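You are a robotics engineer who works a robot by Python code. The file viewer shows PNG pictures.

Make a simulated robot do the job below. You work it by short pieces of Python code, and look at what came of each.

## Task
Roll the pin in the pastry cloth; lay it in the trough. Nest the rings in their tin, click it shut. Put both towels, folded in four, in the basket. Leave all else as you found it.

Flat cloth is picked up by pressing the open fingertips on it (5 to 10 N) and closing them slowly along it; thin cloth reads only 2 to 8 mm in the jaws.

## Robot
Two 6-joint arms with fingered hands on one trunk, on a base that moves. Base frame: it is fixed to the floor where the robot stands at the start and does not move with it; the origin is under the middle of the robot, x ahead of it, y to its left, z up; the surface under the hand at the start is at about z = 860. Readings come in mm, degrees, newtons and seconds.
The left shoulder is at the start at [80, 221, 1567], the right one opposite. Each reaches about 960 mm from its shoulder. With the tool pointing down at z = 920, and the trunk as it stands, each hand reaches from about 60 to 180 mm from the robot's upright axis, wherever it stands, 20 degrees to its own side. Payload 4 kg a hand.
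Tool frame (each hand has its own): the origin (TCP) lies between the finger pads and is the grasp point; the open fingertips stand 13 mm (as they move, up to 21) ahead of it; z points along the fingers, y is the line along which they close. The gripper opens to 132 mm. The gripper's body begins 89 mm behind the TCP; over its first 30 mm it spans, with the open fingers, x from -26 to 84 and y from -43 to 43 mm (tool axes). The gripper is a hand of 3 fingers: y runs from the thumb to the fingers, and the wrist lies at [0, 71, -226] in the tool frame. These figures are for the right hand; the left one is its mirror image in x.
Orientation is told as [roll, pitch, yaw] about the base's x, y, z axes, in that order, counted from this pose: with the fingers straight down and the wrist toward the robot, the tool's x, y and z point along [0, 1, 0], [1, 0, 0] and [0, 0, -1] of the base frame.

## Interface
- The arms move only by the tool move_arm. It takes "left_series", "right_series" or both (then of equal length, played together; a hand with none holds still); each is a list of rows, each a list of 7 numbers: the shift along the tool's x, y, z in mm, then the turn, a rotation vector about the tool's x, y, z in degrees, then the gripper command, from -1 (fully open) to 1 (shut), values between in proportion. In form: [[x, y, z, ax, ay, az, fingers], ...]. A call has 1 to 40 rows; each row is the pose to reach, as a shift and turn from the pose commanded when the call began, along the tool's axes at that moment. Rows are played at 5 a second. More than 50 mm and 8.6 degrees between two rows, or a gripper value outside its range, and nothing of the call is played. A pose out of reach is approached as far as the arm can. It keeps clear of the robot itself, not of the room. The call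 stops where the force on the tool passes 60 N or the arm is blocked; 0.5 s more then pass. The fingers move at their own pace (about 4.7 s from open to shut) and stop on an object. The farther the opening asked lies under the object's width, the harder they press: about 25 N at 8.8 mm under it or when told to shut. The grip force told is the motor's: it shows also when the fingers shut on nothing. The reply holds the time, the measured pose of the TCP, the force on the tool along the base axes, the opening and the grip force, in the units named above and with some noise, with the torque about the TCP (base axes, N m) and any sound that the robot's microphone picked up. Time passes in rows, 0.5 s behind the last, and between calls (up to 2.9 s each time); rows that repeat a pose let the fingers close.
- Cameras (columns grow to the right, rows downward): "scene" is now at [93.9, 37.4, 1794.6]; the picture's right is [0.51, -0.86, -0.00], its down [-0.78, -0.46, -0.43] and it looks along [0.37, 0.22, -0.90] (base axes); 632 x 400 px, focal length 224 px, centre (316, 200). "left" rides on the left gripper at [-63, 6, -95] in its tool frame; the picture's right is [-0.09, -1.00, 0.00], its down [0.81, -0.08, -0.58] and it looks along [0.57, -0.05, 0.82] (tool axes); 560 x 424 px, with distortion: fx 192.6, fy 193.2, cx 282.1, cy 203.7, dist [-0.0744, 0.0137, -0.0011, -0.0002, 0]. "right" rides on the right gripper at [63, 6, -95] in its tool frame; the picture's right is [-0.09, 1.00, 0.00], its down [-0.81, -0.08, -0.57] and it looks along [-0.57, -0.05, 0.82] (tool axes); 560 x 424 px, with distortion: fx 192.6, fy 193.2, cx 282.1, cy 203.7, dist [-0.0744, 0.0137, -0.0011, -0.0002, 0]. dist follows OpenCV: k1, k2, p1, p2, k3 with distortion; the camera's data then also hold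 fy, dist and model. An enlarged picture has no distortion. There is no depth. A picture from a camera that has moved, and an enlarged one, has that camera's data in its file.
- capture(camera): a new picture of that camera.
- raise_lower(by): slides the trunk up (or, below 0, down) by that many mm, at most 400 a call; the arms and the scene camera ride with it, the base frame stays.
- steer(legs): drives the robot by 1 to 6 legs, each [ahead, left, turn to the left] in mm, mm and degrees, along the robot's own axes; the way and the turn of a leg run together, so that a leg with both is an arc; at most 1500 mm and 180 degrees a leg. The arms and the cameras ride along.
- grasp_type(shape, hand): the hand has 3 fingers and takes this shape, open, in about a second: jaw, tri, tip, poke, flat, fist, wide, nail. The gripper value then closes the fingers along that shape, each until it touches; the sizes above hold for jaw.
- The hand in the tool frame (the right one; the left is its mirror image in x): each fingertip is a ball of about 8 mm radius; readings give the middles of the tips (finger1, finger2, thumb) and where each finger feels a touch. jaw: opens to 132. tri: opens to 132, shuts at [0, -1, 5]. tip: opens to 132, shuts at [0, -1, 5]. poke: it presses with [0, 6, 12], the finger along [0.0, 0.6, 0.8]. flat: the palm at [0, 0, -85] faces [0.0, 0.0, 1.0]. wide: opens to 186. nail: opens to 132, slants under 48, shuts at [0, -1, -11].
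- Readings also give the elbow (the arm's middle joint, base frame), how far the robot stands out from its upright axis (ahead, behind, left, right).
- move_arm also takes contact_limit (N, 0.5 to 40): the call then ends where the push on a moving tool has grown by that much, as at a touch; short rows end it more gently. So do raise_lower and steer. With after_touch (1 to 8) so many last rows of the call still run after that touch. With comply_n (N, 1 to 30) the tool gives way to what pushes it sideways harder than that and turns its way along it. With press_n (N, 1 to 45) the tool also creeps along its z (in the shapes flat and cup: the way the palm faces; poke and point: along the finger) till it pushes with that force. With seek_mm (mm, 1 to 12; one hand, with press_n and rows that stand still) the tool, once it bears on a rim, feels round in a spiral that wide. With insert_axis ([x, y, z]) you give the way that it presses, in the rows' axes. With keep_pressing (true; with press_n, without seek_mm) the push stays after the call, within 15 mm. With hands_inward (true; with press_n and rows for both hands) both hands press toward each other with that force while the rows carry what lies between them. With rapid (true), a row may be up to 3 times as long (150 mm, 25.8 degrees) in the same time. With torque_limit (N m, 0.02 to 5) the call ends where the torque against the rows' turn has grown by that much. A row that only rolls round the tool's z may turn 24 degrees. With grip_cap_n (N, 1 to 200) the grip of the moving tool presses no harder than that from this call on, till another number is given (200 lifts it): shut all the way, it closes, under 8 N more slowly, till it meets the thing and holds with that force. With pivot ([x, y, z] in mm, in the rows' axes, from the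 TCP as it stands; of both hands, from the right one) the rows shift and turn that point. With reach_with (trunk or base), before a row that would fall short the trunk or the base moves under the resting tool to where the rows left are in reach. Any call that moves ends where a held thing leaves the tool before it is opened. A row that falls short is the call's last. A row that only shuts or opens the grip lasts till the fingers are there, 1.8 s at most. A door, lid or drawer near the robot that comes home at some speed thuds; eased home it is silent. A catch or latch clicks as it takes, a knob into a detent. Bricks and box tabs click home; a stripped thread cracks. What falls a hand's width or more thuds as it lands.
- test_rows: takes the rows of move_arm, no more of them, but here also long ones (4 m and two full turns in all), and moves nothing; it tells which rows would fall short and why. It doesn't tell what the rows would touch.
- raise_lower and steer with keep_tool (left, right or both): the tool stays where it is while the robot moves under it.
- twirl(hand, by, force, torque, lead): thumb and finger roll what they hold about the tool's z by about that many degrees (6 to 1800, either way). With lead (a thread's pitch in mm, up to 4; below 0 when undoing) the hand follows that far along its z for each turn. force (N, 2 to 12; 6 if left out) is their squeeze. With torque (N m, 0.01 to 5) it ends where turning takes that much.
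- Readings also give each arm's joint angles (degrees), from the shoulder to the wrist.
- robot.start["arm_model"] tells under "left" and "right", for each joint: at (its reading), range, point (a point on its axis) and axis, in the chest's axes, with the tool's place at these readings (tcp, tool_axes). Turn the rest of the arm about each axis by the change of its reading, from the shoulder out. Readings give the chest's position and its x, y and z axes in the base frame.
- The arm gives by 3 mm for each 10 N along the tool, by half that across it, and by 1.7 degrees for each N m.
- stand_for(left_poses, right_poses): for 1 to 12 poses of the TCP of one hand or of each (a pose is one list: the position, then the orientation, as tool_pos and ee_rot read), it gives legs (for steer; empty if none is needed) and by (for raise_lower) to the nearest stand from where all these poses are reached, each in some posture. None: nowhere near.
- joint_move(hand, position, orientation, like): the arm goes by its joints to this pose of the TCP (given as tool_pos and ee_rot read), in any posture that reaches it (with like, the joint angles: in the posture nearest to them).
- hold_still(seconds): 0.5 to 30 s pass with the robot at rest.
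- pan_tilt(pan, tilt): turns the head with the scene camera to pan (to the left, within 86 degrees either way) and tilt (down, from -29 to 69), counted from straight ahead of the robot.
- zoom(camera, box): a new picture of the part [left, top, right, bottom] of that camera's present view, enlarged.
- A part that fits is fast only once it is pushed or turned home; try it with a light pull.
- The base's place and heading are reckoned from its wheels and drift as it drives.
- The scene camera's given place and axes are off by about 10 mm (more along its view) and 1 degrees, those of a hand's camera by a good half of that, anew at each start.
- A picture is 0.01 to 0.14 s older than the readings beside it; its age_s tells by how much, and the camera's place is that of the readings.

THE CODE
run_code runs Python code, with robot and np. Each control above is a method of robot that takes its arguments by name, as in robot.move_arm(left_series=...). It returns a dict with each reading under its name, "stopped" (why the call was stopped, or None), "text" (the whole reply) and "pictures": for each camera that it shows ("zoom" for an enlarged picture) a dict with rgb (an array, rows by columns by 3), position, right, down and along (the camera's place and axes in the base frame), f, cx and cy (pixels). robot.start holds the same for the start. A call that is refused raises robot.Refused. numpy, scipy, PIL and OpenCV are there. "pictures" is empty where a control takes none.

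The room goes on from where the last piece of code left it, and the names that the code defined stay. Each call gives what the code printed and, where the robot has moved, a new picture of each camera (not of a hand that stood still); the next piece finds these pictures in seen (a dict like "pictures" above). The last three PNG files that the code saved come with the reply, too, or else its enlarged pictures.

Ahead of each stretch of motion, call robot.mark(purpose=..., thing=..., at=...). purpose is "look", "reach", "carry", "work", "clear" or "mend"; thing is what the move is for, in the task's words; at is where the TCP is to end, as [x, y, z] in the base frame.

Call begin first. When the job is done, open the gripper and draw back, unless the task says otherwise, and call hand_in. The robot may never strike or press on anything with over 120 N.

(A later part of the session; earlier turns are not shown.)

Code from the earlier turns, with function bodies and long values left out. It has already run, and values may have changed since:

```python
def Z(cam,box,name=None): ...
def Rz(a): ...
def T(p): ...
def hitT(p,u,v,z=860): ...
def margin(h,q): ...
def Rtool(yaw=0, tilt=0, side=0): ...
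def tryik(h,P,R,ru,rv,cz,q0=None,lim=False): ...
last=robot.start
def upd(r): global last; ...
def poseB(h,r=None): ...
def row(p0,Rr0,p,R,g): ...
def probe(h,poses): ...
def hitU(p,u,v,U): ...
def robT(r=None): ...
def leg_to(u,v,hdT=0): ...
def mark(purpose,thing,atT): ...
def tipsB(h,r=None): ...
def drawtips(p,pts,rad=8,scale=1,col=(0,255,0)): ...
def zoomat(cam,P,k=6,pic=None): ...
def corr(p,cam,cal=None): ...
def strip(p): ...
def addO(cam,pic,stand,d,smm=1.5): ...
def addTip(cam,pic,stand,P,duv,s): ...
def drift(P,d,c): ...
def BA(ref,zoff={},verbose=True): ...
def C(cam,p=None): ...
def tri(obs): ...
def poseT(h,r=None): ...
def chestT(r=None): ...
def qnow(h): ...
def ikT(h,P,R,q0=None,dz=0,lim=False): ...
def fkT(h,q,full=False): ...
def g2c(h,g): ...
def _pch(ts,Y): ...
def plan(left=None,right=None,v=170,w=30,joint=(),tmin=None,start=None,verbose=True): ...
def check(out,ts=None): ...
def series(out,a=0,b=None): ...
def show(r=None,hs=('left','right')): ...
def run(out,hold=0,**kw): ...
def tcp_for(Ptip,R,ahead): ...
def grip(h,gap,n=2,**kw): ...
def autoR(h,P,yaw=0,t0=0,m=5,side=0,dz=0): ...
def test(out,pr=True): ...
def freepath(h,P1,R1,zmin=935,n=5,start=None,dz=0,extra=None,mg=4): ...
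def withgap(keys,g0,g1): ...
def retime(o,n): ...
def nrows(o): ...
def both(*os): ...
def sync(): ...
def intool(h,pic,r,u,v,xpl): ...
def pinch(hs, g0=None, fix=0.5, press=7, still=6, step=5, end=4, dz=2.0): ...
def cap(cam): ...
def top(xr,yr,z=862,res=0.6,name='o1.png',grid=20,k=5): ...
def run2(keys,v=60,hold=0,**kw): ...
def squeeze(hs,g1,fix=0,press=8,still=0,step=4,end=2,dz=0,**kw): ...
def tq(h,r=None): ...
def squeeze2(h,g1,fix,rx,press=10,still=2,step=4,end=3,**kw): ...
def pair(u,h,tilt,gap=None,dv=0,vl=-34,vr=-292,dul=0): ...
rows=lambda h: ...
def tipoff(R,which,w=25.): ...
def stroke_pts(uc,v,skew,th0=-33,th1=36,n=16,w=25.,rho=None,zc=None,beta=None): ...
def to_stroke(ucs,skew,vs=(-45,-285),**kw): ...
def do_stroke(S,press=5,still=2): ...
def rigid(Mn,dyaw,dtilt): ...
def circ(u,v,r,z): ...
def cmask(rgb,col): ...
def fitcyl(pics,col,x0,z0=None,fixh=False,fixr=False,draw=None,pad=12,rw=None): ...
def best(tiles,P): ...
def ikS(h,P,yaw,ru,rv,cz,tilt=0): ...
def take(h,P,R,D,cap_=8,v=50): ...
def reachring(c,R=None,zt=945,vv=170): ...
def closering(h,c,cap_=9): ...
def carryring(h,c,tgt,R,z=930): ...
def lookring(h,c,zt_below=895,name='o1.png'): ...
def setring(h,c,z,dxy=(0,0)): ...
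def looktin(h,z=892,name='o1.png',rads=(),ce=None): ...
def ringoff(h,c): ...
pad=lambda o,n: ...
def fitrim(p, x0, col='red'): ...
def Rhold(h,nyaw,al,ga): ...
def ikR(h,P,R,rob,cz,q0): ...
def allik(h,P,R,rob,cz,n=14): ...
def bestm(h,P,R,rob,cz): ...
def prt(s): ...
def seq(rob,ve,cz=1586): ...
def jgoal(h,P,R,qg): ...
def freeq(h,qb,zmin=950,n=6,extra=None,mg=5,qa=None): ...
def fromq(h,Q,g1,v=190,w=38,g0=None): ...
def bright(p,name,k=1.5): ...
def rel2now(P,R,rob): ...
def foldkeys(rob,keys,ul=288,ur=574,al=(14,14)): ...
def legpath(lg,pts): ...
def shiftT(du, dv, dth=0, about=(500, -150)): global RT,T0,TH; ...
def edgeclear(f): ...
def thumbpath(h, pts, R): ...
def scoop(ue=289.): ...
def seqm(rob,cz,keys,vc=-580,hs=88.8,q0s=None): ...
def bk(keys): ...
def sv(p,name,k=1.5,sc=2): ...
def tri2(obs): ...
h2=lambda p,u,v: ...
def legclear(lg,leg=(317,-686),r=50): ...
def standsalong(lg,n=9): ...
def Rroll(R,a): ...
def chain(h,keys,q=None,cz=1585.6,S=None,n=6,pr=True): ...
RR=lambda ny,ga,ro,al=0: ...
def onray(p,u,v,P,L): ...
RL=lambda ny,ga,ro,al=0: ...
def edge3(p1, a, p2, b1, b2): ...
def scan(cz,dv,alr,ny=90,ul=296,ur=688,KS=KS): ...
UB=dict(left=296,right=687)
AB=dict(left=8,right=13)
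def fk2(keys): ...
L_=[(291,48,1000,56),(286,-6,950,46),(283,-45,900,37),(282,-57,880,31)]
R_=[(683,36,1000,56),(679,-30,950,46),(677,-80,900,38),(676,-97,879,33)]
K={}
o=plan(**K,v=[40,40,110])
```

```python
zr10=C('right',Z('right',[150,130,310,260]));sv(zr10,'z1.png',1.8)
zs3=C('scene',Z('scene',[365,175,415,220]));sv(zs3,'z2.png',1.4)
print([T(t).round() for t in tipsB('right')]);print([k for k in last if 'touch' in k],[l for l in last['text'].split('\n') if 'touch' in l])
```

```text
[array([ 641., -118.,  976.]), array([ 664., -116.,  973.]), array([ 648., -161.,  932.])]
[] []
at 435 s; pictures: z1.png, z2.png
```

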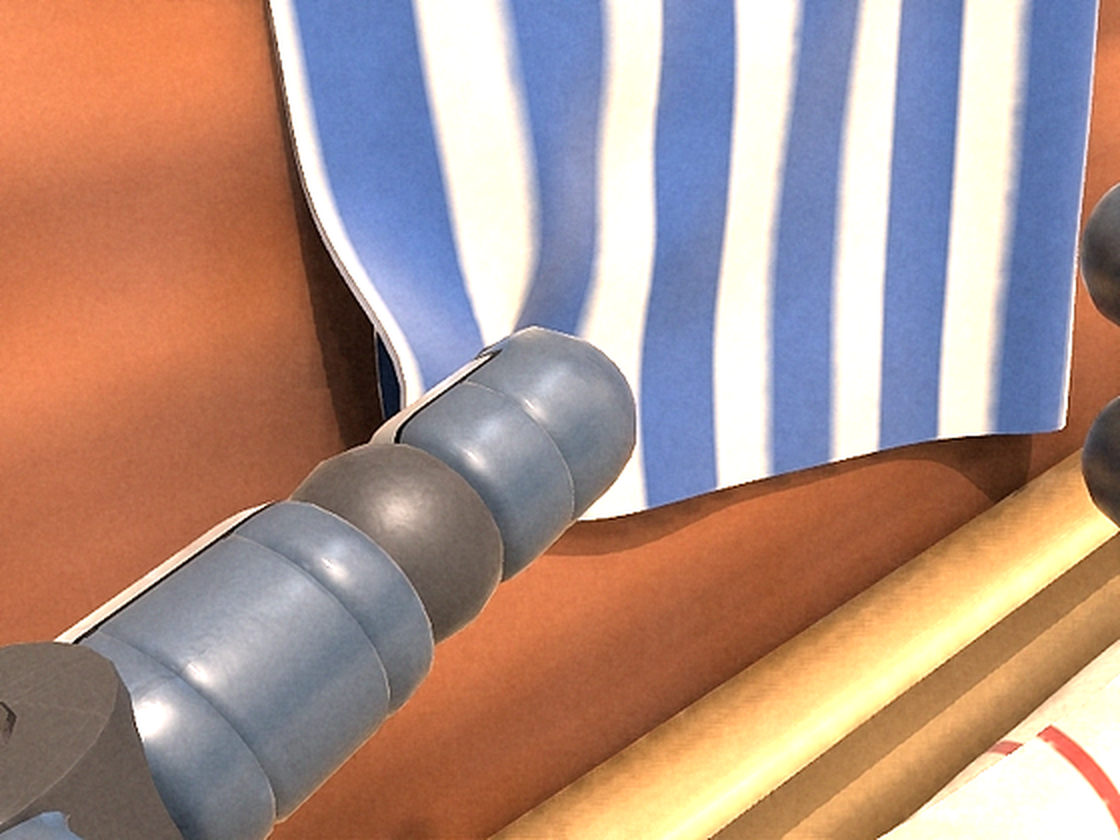

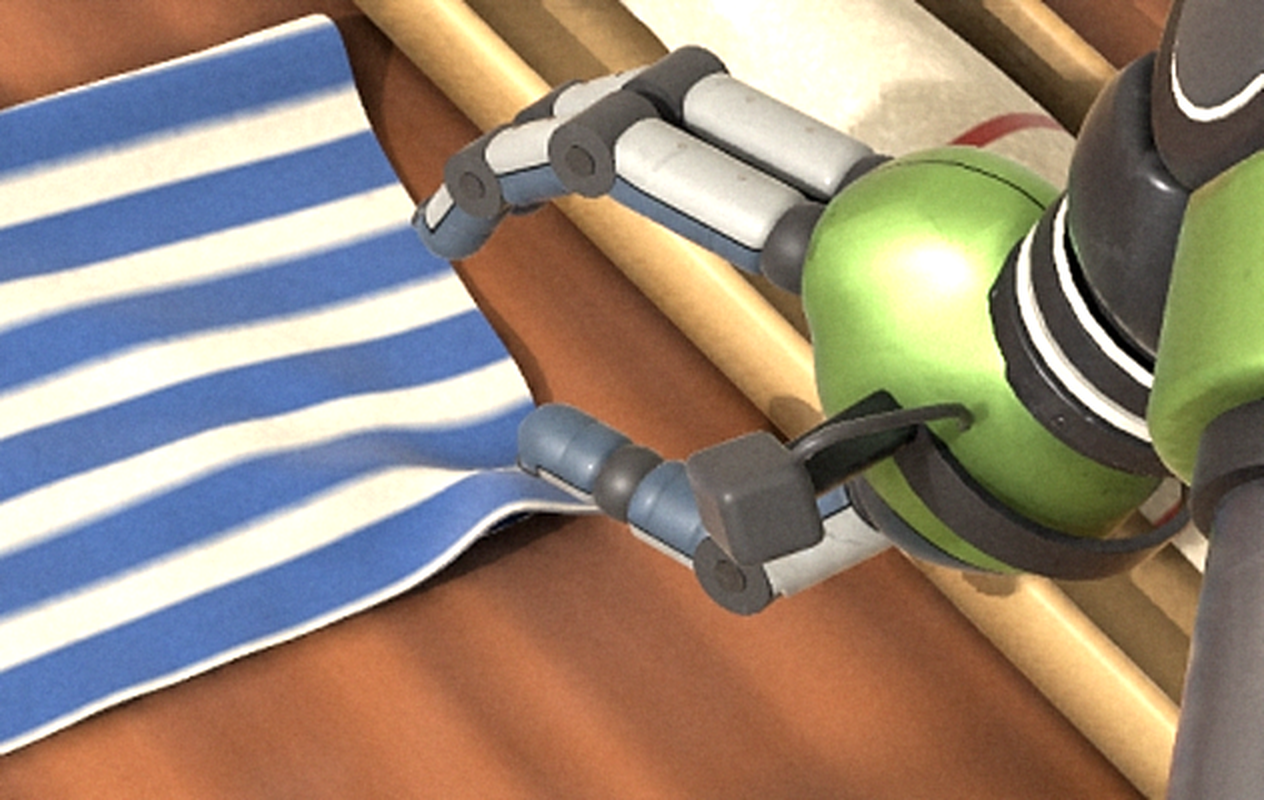

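```python
lg=leg_to(-160,-2,0);print(lg,legclear(lg))
a=robT()
def inrob(P): return (Rz(a[2]).T@(np.array(P)-[a[0],a[1],0]))[:2]
print(legpath(lg,[inrob(poseT('left')[0]),inrob(poseT('right')[0])]).round())
mark('reach','blue towel',(245,0,958))
r=upd(robot.steer(legs=[lg]));show();print(robT())
ts2=top((240,1000),(-800,460),z=860.5,res=1.5,name='o2.png',grid=50,k=3)
```

```text
[-14.474997860569047, 561.030099232037, -55.650000000000006] 56.37666824840386
[[ 262.  -73.  617. -184.]
 [ 248.  -41.  575. -219.]
 [ 241.   -8.  527. -245.]
 [ 240.   27.  476. -261.]
 [ 246.   61.  422. -267.]]
  left T [244.1  54.2 958.2] z-axis [ 63.  27. -73.] F [-0.6  2.2  1. ] gap 43.2 grip 0.1 q [-40.7 -13.5 115.9  -1.  -95.7  69.4]
  right T [ 421.3 -272.2  956.3] z-axis [ 49.  53. -69.] F [-1.8 -0.7  0.9] gap 43.8 grip 0.2 q [  18.3   10.7   88.5   10.1 -103.3  -53.6]
  t 438.8 chest z 1507.4 stopped None {'cut short': 'leg 1'}
[-160.1  -11.2    0.3]
at 439 s; pictures: scene, right, left, o2.png
```

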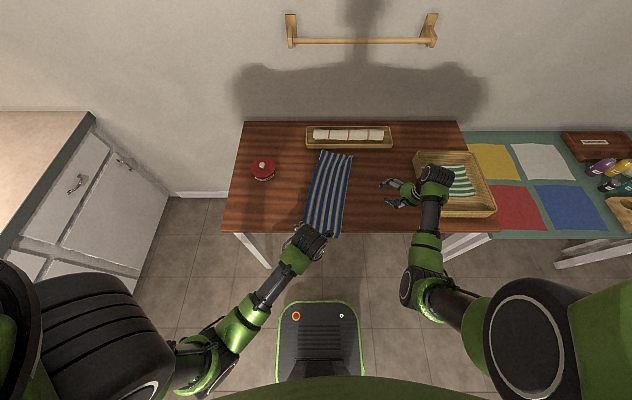

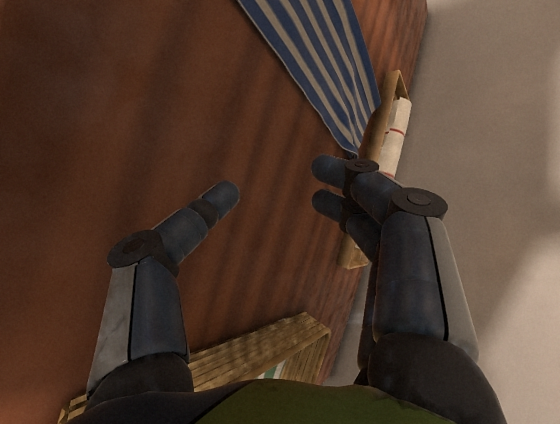

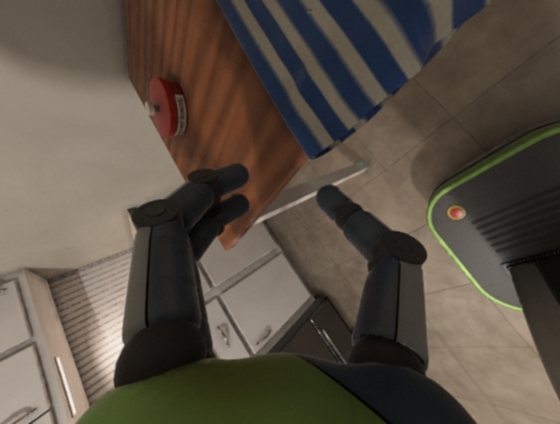

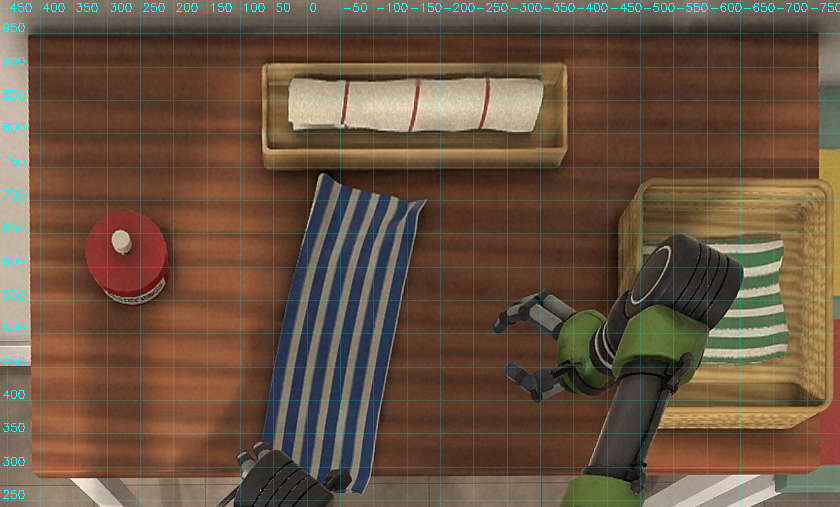

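```python
print(last['text'][:700])
ts=top((260,320),(340,460),z=860.5,res=0.3,name='o1.png',k=6,grid=10)
ts=top((900,980),(340,460),z=860.5,res=0.3,name='o2.png',k=6,grid=10)
ts=top((220,780),(-220,140),z=866,res=0.7,name='o3.png',k=6)
```

```text
time_s: 438.8
left_tool_pos: [195.4, 151.7, 958.2]
left_ee_rot: [-8.0, -42.9, 56.6]
left_contact_force: [-1.4, 1.8, 1.0]
left_torque: [-0.26, -0.16, -0.27]
left_finger_gap: 43.2
left_gripper_force: 0.1
left_shape: jaw
left_fingertips: [[-12.4, 30.8, 5.4], [12.6, 29.8, 4.0], [-0.3, -30.0, 4.6]]
left_joint angles: [-40.7, -13.5, 0.0, 115.9, -1.0, -95.7, 69.4]
left_elbow: [-214.0, 193.0, 1134.0]
right_tool_pos: [482.2, -84.3, 956.3]
right_ee_rot: [13.1, -45.0, 50.9]
right_contact_force: [-1.4, -1.3, 0.9]
right_torque: [0.08, -0.1, -0.05]
right_finger_gap: 43.8
right_gripper_force: 0.2
right_shape: jaw
right_fingertips: [[12.1, 29.7, 4.7], [-12.0, 30.3, 4.9], [0.8, -31.5, 4.1]]
right_joint angle
at 439 s; pictures: o1.png, o2.png, o3.png
```

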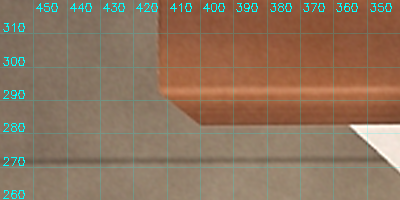

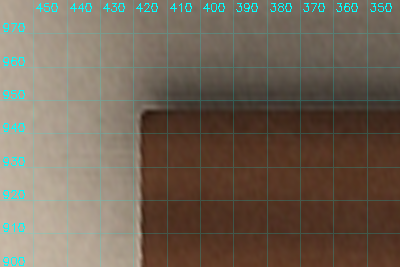

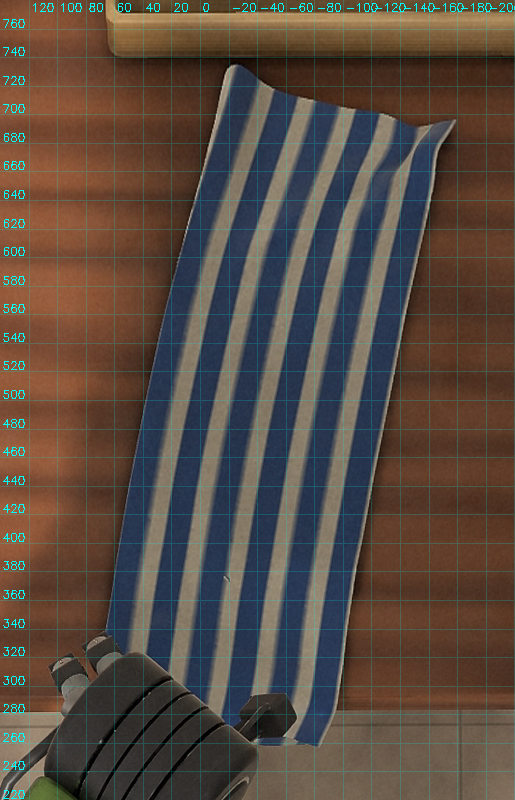

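```python
print(last['text'][700:])
zl2=C('left',Z('left',[270,0,520,190]));sv(zl2,'z1.png',1.9)
zr10=C('right',Z('right',[300,70,400,170]));sv(zr10,'z2.png',2.2)
```

```text
s: [18.3, 10.7, 0.0, 88.5, 10.1, -103.3, -53.6]
right_elbow: [110.0, -223.0, 1146.0]
trunk travel left (down, up): [-760.0, 80.0]
robot x, y, heading: [-154.6, -60.7, 22.4]
stands out: [620.0, 290.0, 330.0, 420.0]
chest position: [-151.7, -58.7, 1507.4]
chest axes: [[0.9237, 0.383, -0.0018], [-0.383, 0.9237, 0.0019], [0.0024, -0.0011, 1.0]]
head pan, tilt: [0.0, 60.0]
cut short: leg 1
at 439 s; pictures: z1.png, z2.png
```

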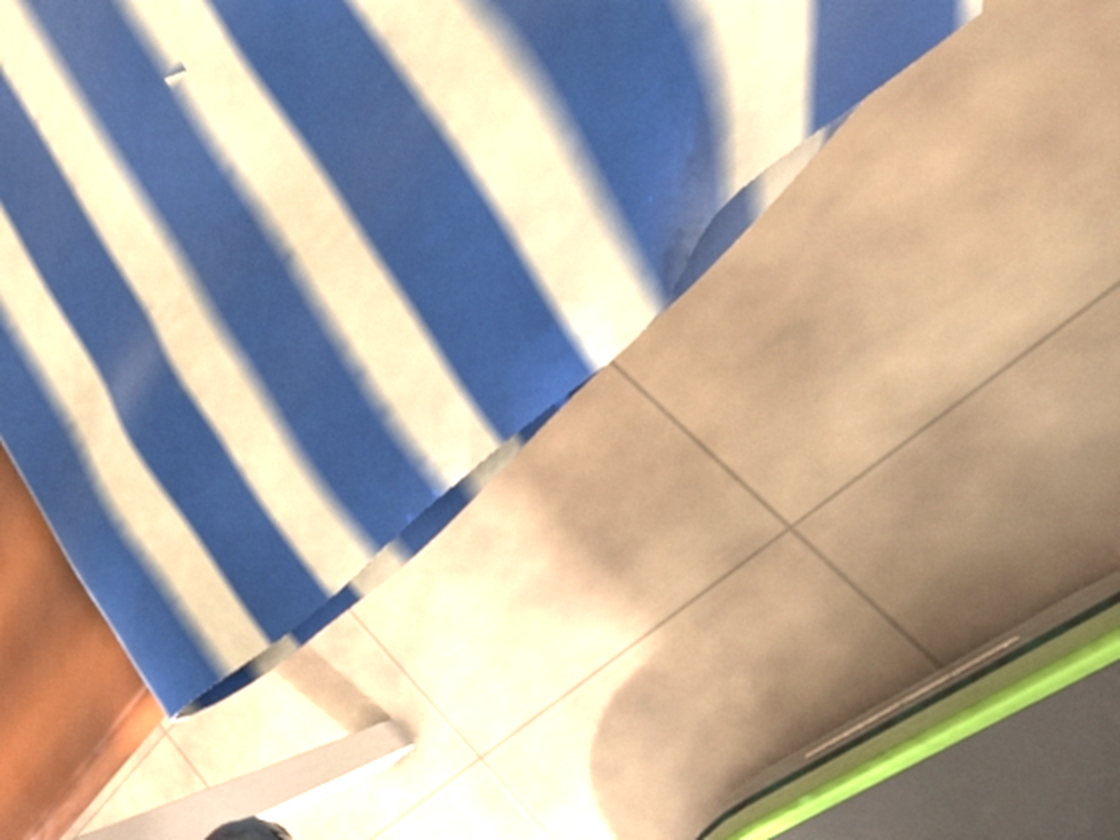

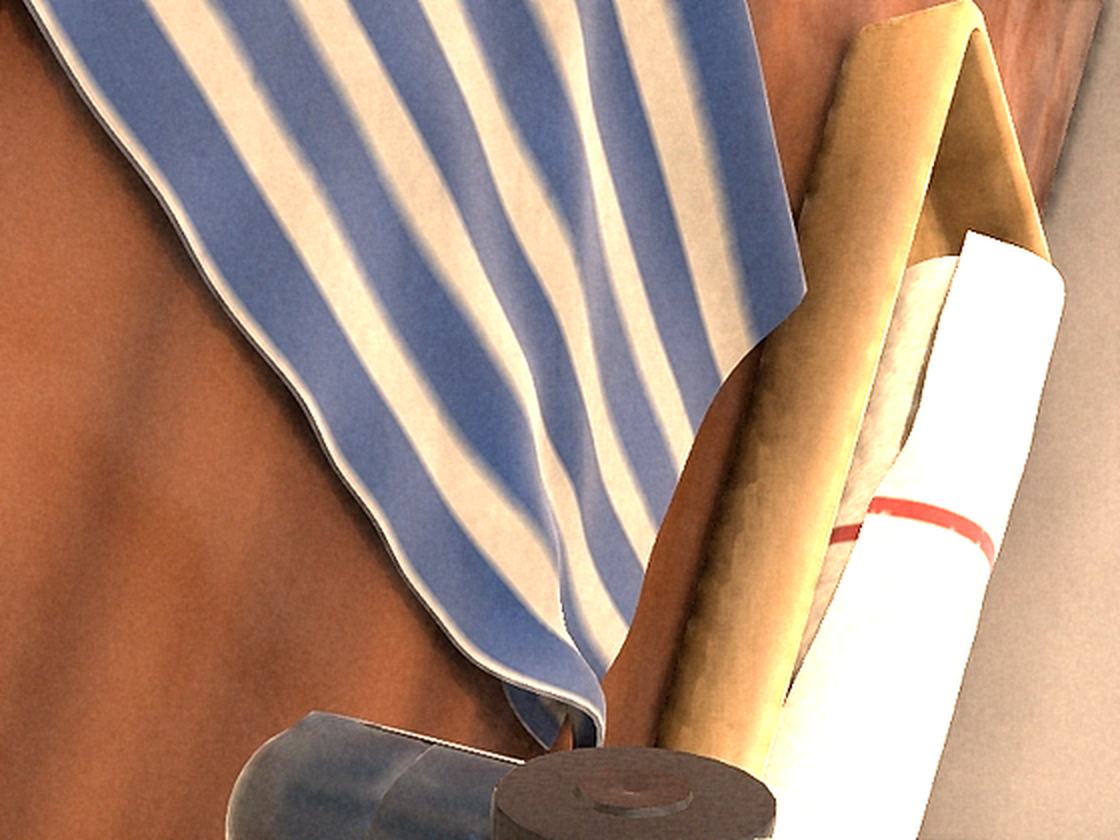

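```python
shiftT(2,-7.5);show()
GV=dict(left=56,right=-56);RS={h:Rhold(h,0,26,75) for h in GV}
mark('reach','blue towel',(215,0,852))
ks={h:withgap(freepath(h,(212,GV[h]+(4 if h=='left' else 0),850),RS[h],zmin=850 if h=='left' else 900,n=5,extra=(edgeclear if h=='right' else (lambda f:np.array([max(0,min(f[0][0]-225,945-f[0][2]))*4])))),43,42) for h in GV}
for h in ks: print(h,[k[0].round() for k in ks[h]])
o=plan(**ks,v=150,w=32)
print('min dist',min(np.linalg.norm(a-b) for a,b in zip(o['left'][0],o['right'][0])))
print(test(o))
```

```text
left T [242.1  61.7 958.2] z-axis [ 63.  27. -73.] F [-0.6  2.2  1. ] gap 43.2 grip 0.1 q [-40.7 -13.5 115.9  -1.  -95.7  69.4]
  right T [ 419.3 -264.7  956.3] z-axis [ 49.  53. -69.] F [-1.8 -0.7  0.9] gap 43.8 grip 0.2 q [  18.3   10.7   88.5   10.1 -103.3  -53.6]
  t 438.8 chest z 1507.4 stopped None {'cut short': 'leg 1'}
left [array([233.,  63., 945.]), array([225.,  63., 923.]), array([221.,  63., 898.]), array([217.,  62., 874.]), array([212.,  60., 850.])]
right [array([ 373., -219.,  956.]), array([ 325., -174.,  955.]), array([ 278., -131.,  944.]), array([235., -92., 901.]), array([212., -56., 850.])]
left rows 15 keys [3, 6, 9, 12, 15] min margin 21.5 at 1 [-40.  -14.7 116.1  -0.8 -93.5  66.5] ikerr 0.0 max dq 7 end q [-26.8 -29.6  91.9  10.9 -25.9  -4.9] zmin 850 wrist umax 142 zmin 971
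right rows 15 keys [3, 6, 9, 12, 15] min margin 13.0 at 1 [  17.3    8.5   90.9   10.6 -102.   -51.8] ikerr 0.0 max dq 8 end q [-30.4 -29.5  92.    4.  -25.8   4.7] zmin 850 wrist umax 351 zmin 971
min dist 116.0
True
at 439 s; pictures: scene
```

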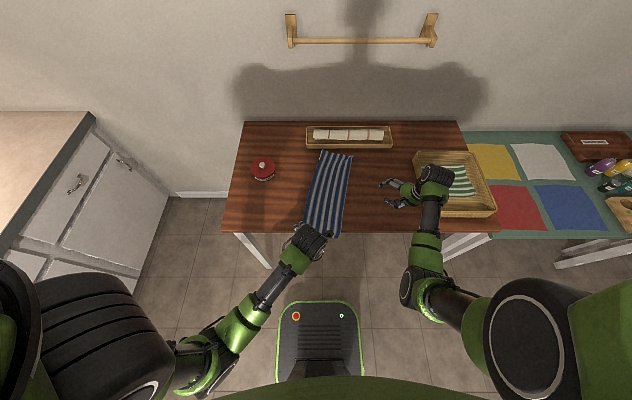

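```python
r=run(o)
zl2=C('left',Z('left',[200,0,400,230]));sv(zl2,'z1.png',1.7)
zr2=C('right',Z('right',[170,0,370,230]));sv(zr2,'z2.png',2.2)
zs2=C('scene',Z('scene',[285,215,355,260]));sv(zs2,'z3.png',1.4)
```

```text
left T [212.7  61.  850.1] z-axis [ 87. -44. -23.] F [-1.7  3.1  1.8] gap 41.6 grip 0.1 q [-28.2 -29.6  91.9   8.6 -25.4  -1.7]
  right T [212.3 -55.1 849.9] z-axis [ 87.  44. -24.] F [-1.5 -0.8  1.4] gap 42.2 grip 0.1 q [-29.3 -29.8  92.3   6.1 -26.    2.1]
  t 443.3 chest z 1507.4 stopped None {"left joints allow a turn about the tool's z of": [170.0, -150.0], "right joints allow a turn about the tool's z of": [150.0, -180.0]}
at 443 s; pictures: scene, right, left, z1.png, z2.png, z3.png
```

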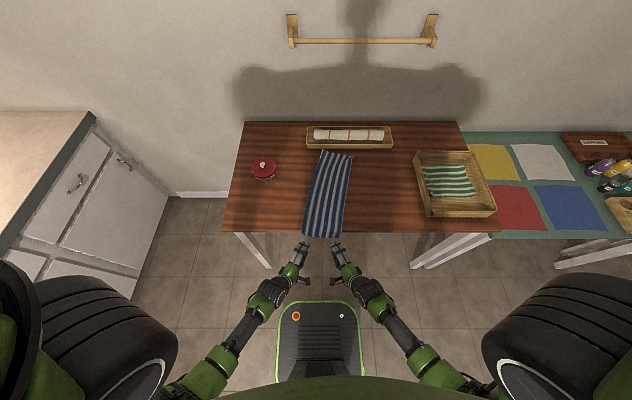

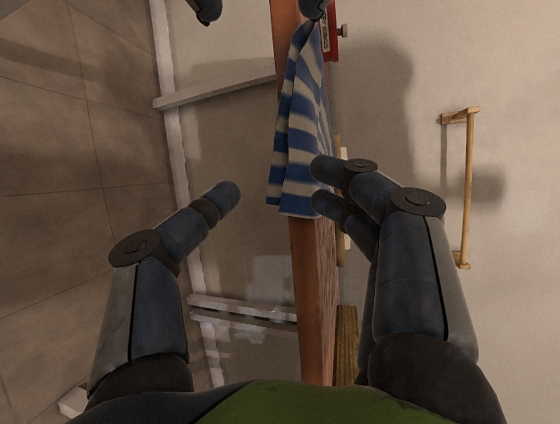

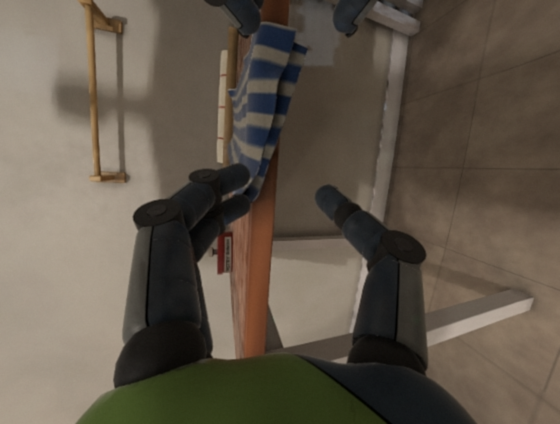

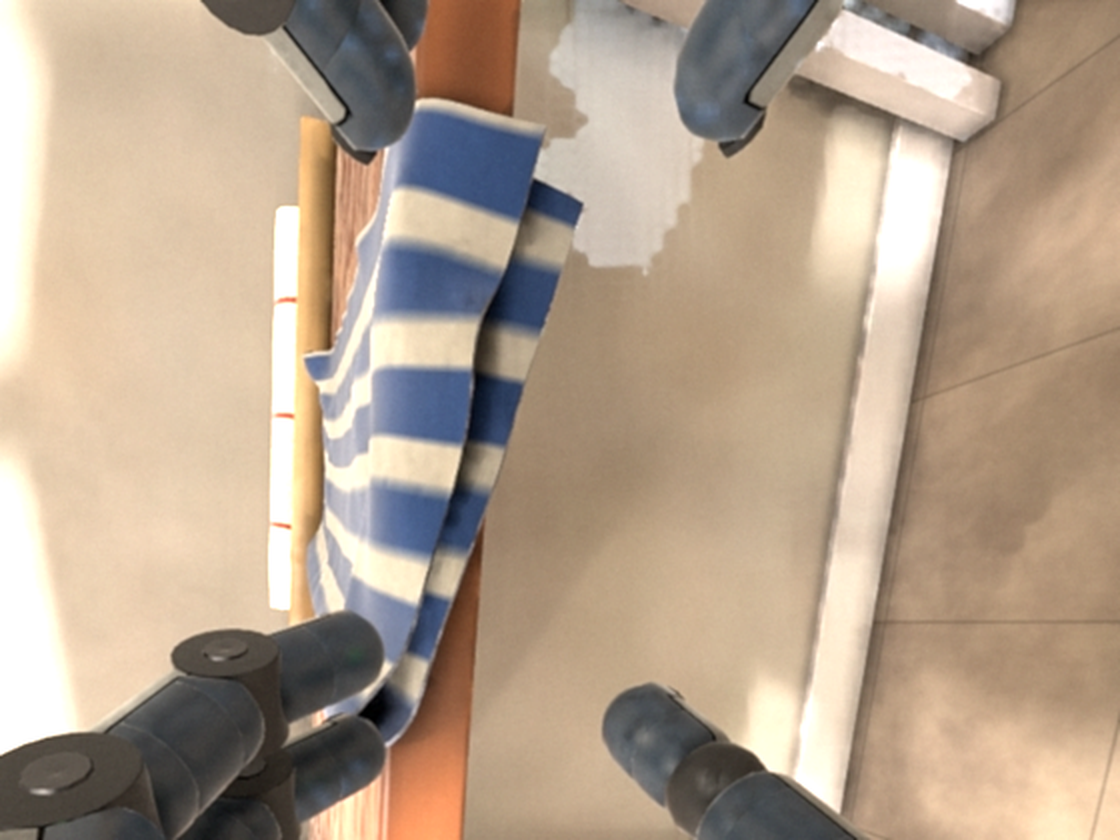

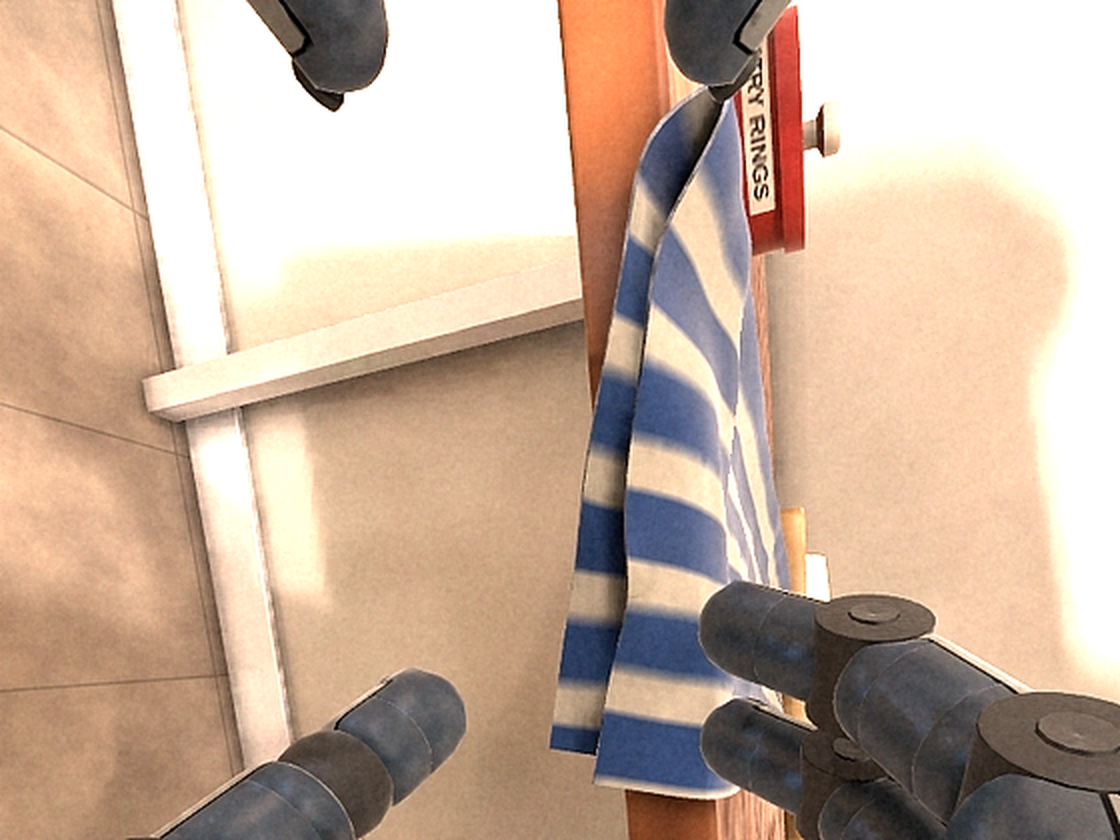

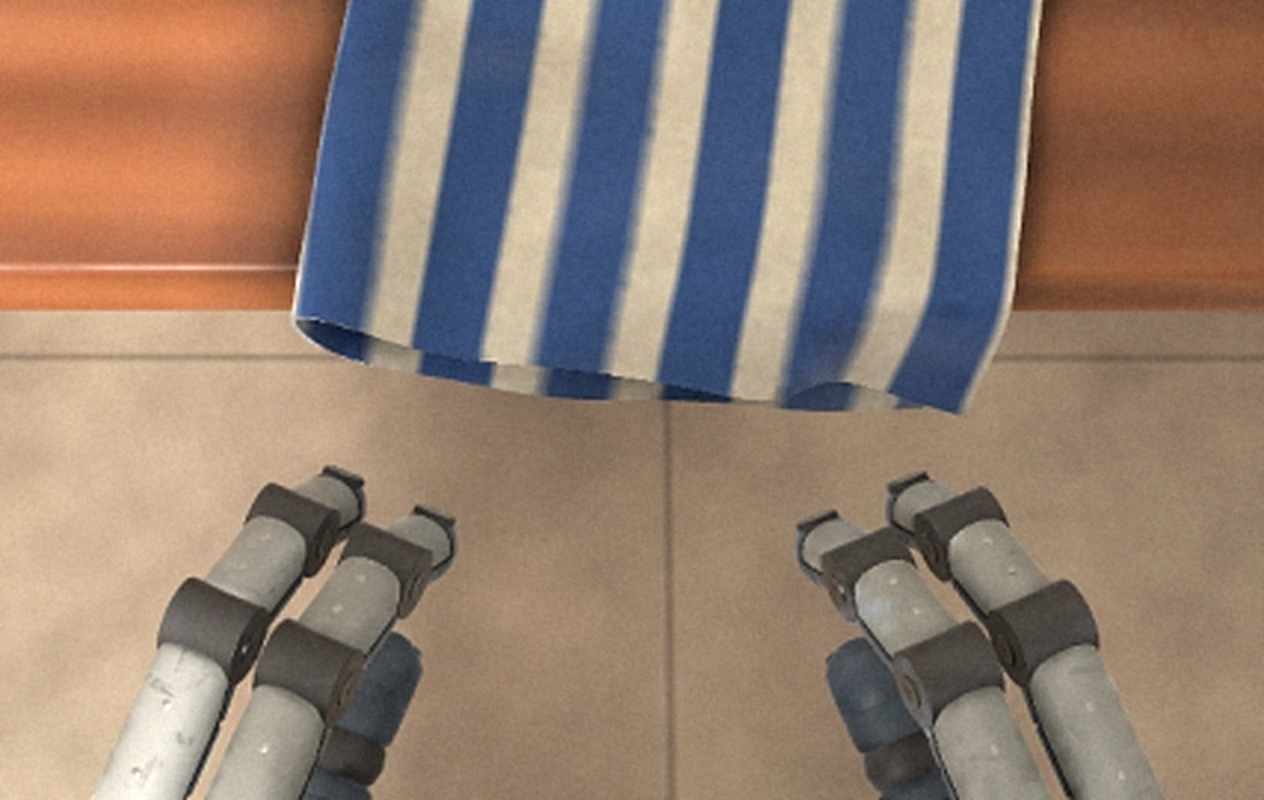

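```python
for k,ob in(('topR',[h2(zl2,546,128),h2(zr2,595,782),h2(zs2,963,412)]),('botR',[h2(zl2,583,205),h2(zr2,551,747)]),
  ('topR1',[h2(zl2,520,220),h2(zr2,601,714),h2(zs2,890,392)]),('botR2',[h2(zl2,560,272),h2(zr2,558,680),h2(zs2,848,410)]),
  ('crease',[h2(zr2,712,88),h2(zs2,297,320)]),('botL1',[h2(zr2,636,183),h2(zs2,365,362),h2(zl2,420,705)]),('botL2',[h2(zr2,627,230),h2(zs2,418,372),h2(zl2,432,662)]),
  ('topL1',[h2(zr2,697,165),h2(zs2,367,333)]),('topL2',[h2(zr2,668,222),h2(zs2,413,348)])):
    print(k,*tri2(ob))
for a in[(100,268),(1150,278)]: print('edge top',hitT(zs2,a[0]/2,a[1]/2,860.5))
for a in[(478,620),(517,50)]: print('edge bottom',edge3(zl2,a,zs2,(100,311),(1200,310)))
print([T(t).round() for t in tipsB('left')],[T(t).round() for t in tipsB('right')])
```

```text
topR [267.5 -79.3 832.2] [[-2.3, 1.2], [-1.7, -0.1], [1.1, 0.7]]
botR [274.2 -70.4 817.8] [[-1.4, 0.0], [-1.2, 0.2]]
topR1 [271.8 -61.3 834.8] [[-0.6, 0.1], [-0.5, -0.0], [0.2, 0.1]]
botR2 [271.2 -51.7 823.3] [[-0.9, 0.4], [-0.6, 0.7], [-0.3, 0.2]]
crease [274.4  78.8 872.9] [[0.3, 1.4], [-0.8, 0.6]]
botL1 [271.6  62.8 853.3] [[-2.2, 1.6], [1.5, 0.4], [-2.3, 1.8]]
botL2 [269.3  51.1 851.3] [[-1.3, 4.0], [-0.1, 1.6], [-2.3, 2.1]]
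topL1 [272.7  62.9 868.8] [[0.5, 2.0], [-1.4, 0.9]]
topL2 [271.8  52.5 861.5] [[0.5, 1.9], [-1.3, 0.8]]
edge top [292.1 126.5 860.5]
edge top [ 291.2 -121.4  860.5]
edge bottom [293.   36.9 831.5]
edge bottom [ 293.8 -115.   832.5]
[array([219.,  47., 878.]), array([230.,  69., 876.]), array([209.,  59., 820.])] [array([219., -43., 878.]), array([229., -63., 875.]), array([207., -53., 819.])]
at 443 s; pictures: none, as the robot has not moved
```

```python
GV=dict(left=55,right=-49)
PT=dict(left=[(252,828,42),(281,838,42),(282,862,38),(287,870,34),(293,871.5,28),(294,872,0)],
        right=[(248,803,66),(279,805,66),(279,835,52),(276,855,38),(273,864,28),(273,866,0)])
mark('reach','blue towel',(285,3,878))
o=plan(**{h:thumbpath(h,PT[h],RS[h]) for h in GV},v=[55,45,45,35,30,30])
if test(o):
    r=run(o,hold=3);print(r['left_fingertips'],r['right_fingertips'])
zl2=C('left',Z('left',[200,60,400,250]));sv(zl2,'z1.png',1.7)
zr2=C('right',Z('right',[170,60,370,250]));sv(zr2,'z2.png',2.2)
zs2=C('scene',Z('scene',[285,205,355,250]));sv(zs2,'z3.png',1.4)
```

```text
left rows 23 keys [5, 9, 12, 15, 17, 23] min margin 37.1 at 1 [-26.6 -28.9  91.5  10.9 -26.   -5. ] ikerr 0.0 max dq 2 end q [-18.2 -21.3  93.   16.4 -37.1 -15.4] zmin 850 wrist umax 118 zmin 970
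right rows 23 keys [5, 9, 12, 15, 17, 23] min margin 37.1 at 1 [-28.9 -28.9  91.6   6.5 -26.4   1.5] ikerr 0.0 max dq 3 end q [-21.8 -23.8  93.6  12.5 -34.2  -8.9] zmin 844 wrist umax 109 zmin 965
  left T [293.3  56.1 880.5] z-axis [ 87. -44. -23.] F [-1.7  2.2  2.1] gap 3.8 grip 23.3 q [-19.  -21.7  93.5  15.6 -36.9 -14. ]
  right T [271.8 -50.5 875.8] z-axis [ 87.  44. -23.] F [-1.5 -0.9  1.9] gap 0.0 grip 25.3 q [-21.6 -24.5  94.2  12.8 -33.8  -9.5]
  t 450.4 chest z 1507.4 stopped None {'left_mean force': [-2.57, 1.58, 2.12], 'right_mean force': [-1.1, -1.31, 1.74], "left joints allow a turn about the tool's z of": [160.0, -160.0], "right joints allow a turn about the tool's z of": [160.0, -170.0]}
[[-11.9, 9.0, 3.9], [11.5, 7.5, 4.5], [0.4, -7.5, 3.1]] [[12.6, 5.3, 5.9], [-12.1, 4.3, 6.7], [0.2, -7.3, 5.5]]
at 450 s; pictures: scene, right, left, z1.png, z2.png, z3.png
```

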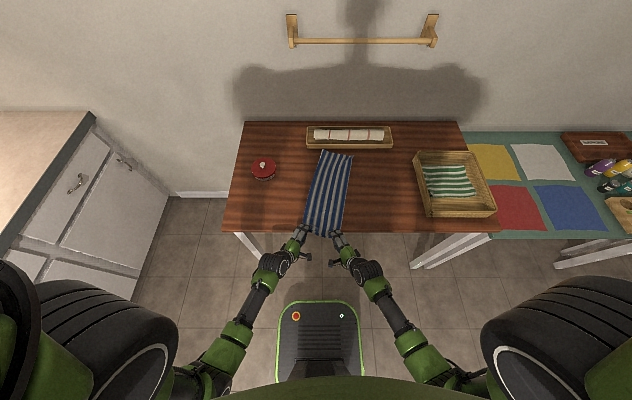

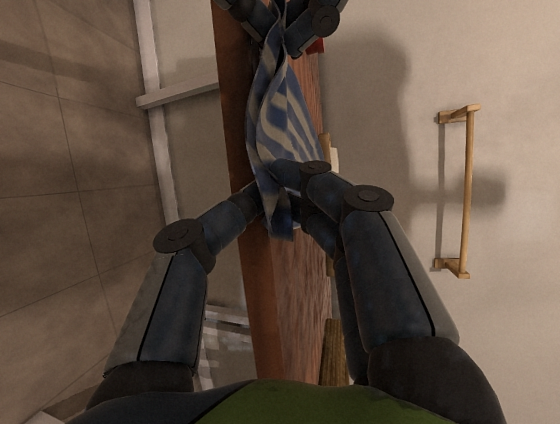

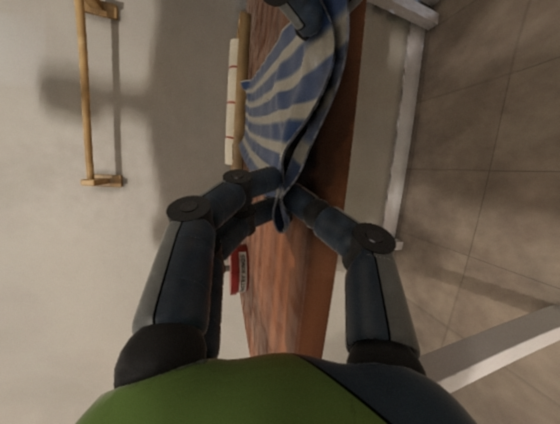

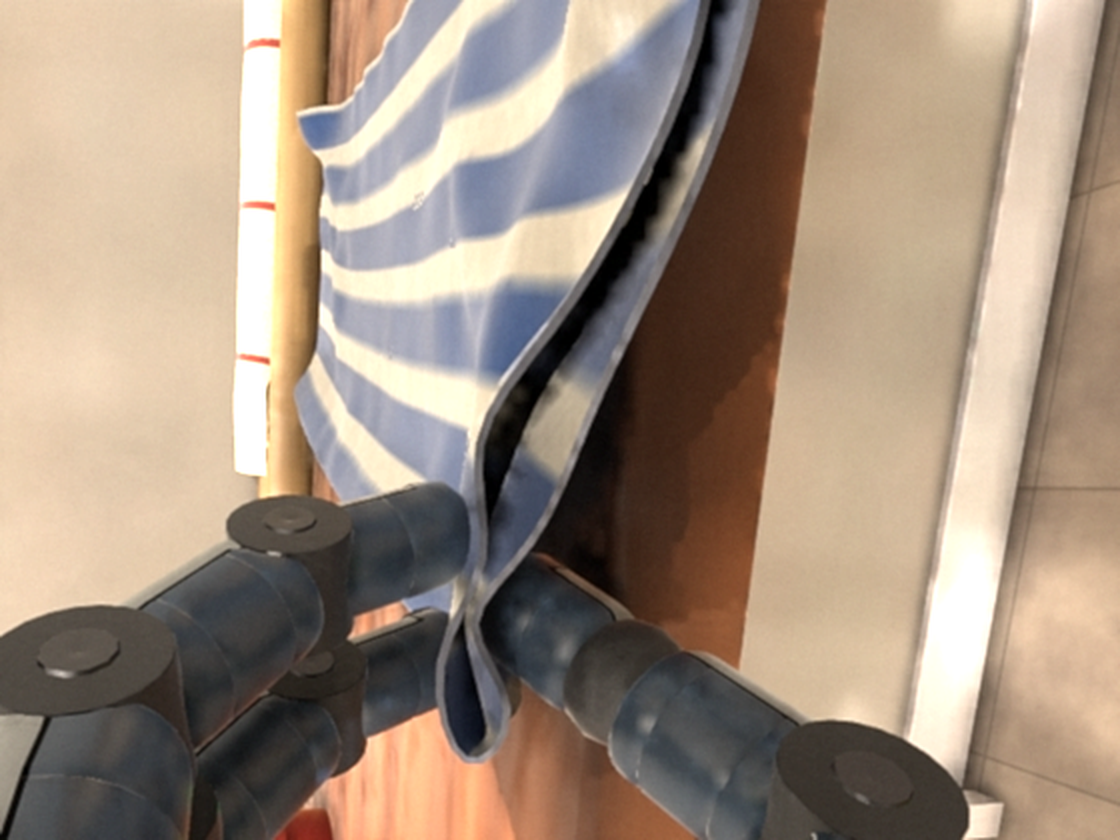

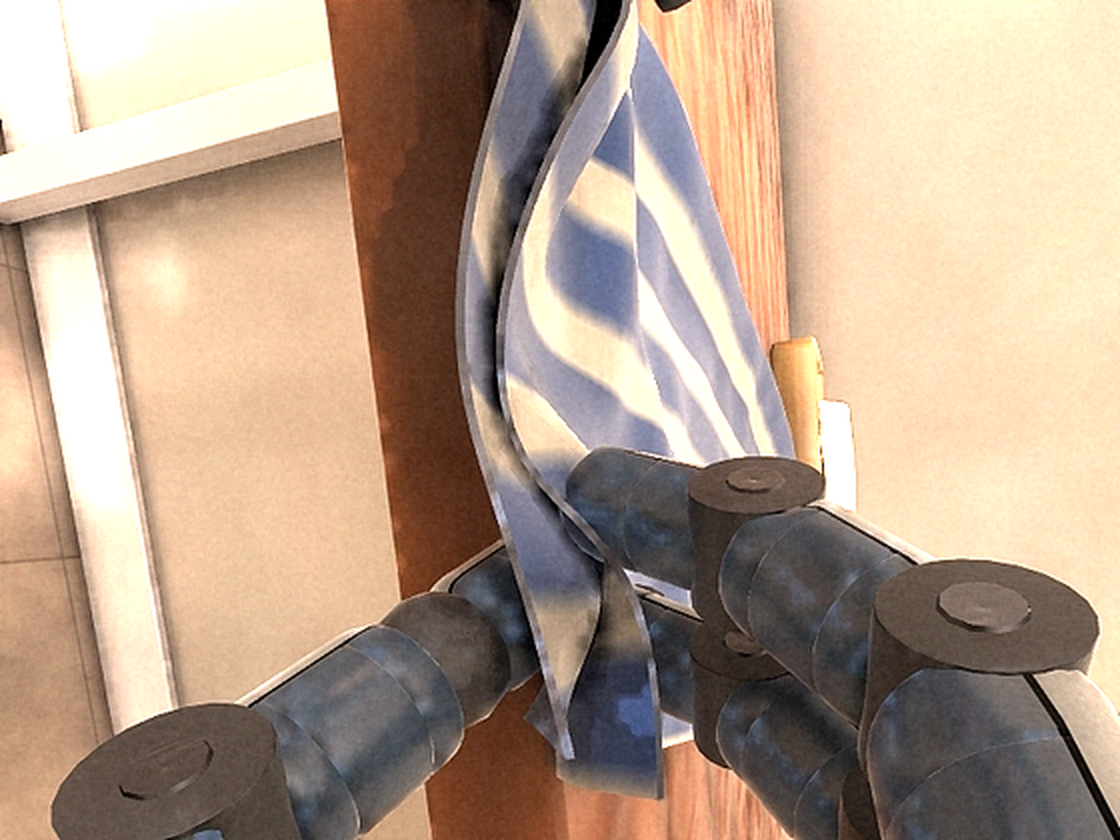

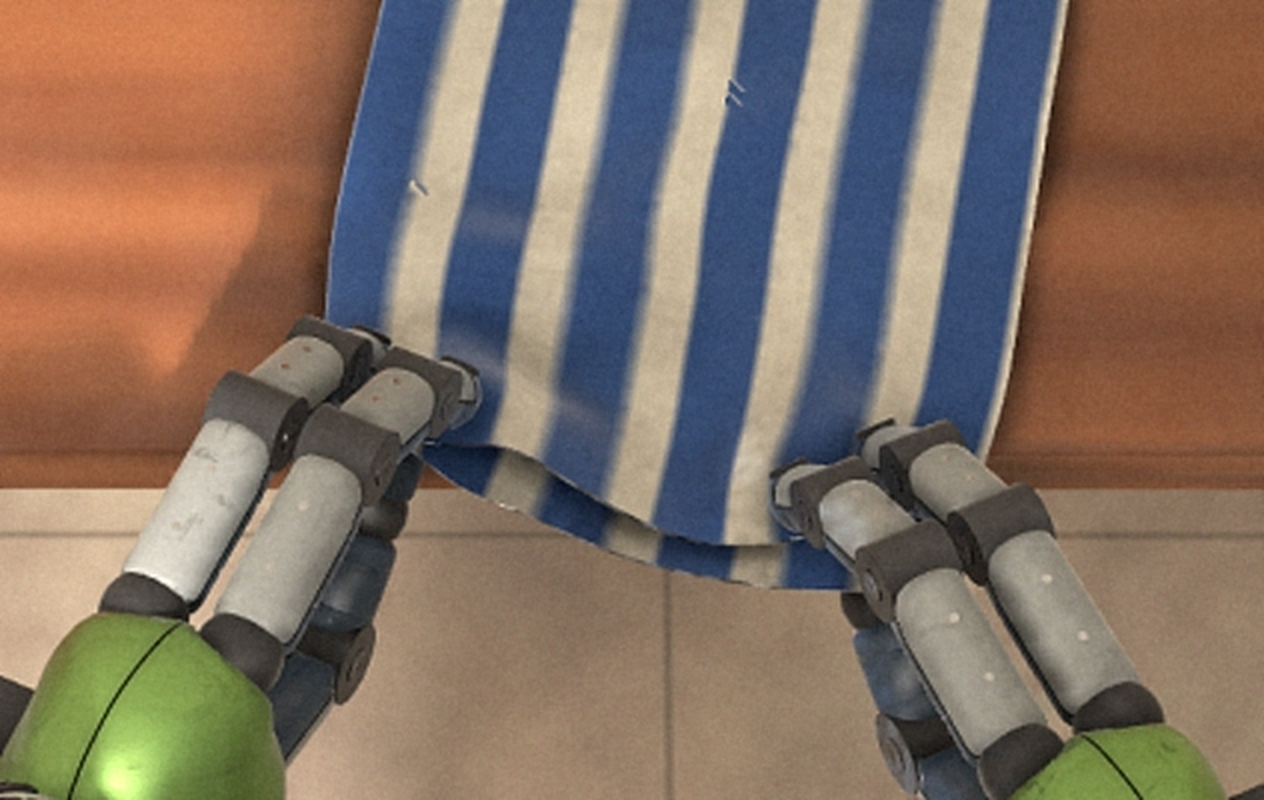

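```python
HV=dict(left=57.5,right=-52)
mark('carry','blue towel',(400,3,1300))
o=plan(left=[((312,56.5,925),Rhold('left',0,26,78),None),((340,57,990),Rhold('left',0,26,84),None)],
       right=[((297,-51,922),Rhold('right',0,26,78),None),((332,-52,988),Rhold('right',0,26,84),None)],v=100)
if test(o): r=run(o)
zl2=C('left',Z('left',[200,60,400,250]));sv(zl2,'z1.png',1.7)
zr2=C('right',Z('right',[170,60,370,250]));sv(zr2,'z2.png',2.2)
```

```text
left rows 7 keys [3, 7] min margin 40.4 at 7 [-15.8 -20.9 106.6  13.8 -42.8 -15.8] ikerr 0.0 max dq 3 end q [-15.8 -20.9 106.6  13.8 -42.8 -15.8] zmin 880 wrist umax 146 zmin 1002
right rows 7 keys [3, 7] min margin 39.8 at 7 [-17.4 -22.1 107.2  11.2 -41.6 -12.3] ikerr 0.0 max dq 3 end q [-17.4 -22.1 107.2  11.2 -41.6 -12.3] zmin 876 wrist umax 138 zmin 996
  left T [340.   56.8 989.4] z-axis [ 89. -44.  -9.] F [-1.9  2.3  1.7] gap 3.8 grip 24.7 q [-16.3 -21.3 107.   13.4 -42.5 -15.7]
  right T [332.1 -52.  987.5] z-axis [90. 44. -9.] F [-2.1 -0.3  1. ] gap 0.0 grip 25.2 q [-17.4 -22.8 107.7  11.2 -41.1 -12.2]
  t 453.2 chest z 1507.4 stopped None {"left joints allow a turn about the tool's z of": [150.0, -170.0], "right joints allow a turn about the tool's z of": [160.0, -160.0]}
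at 453 s; pictures: scene, right, left, z1.png, z2.png
```

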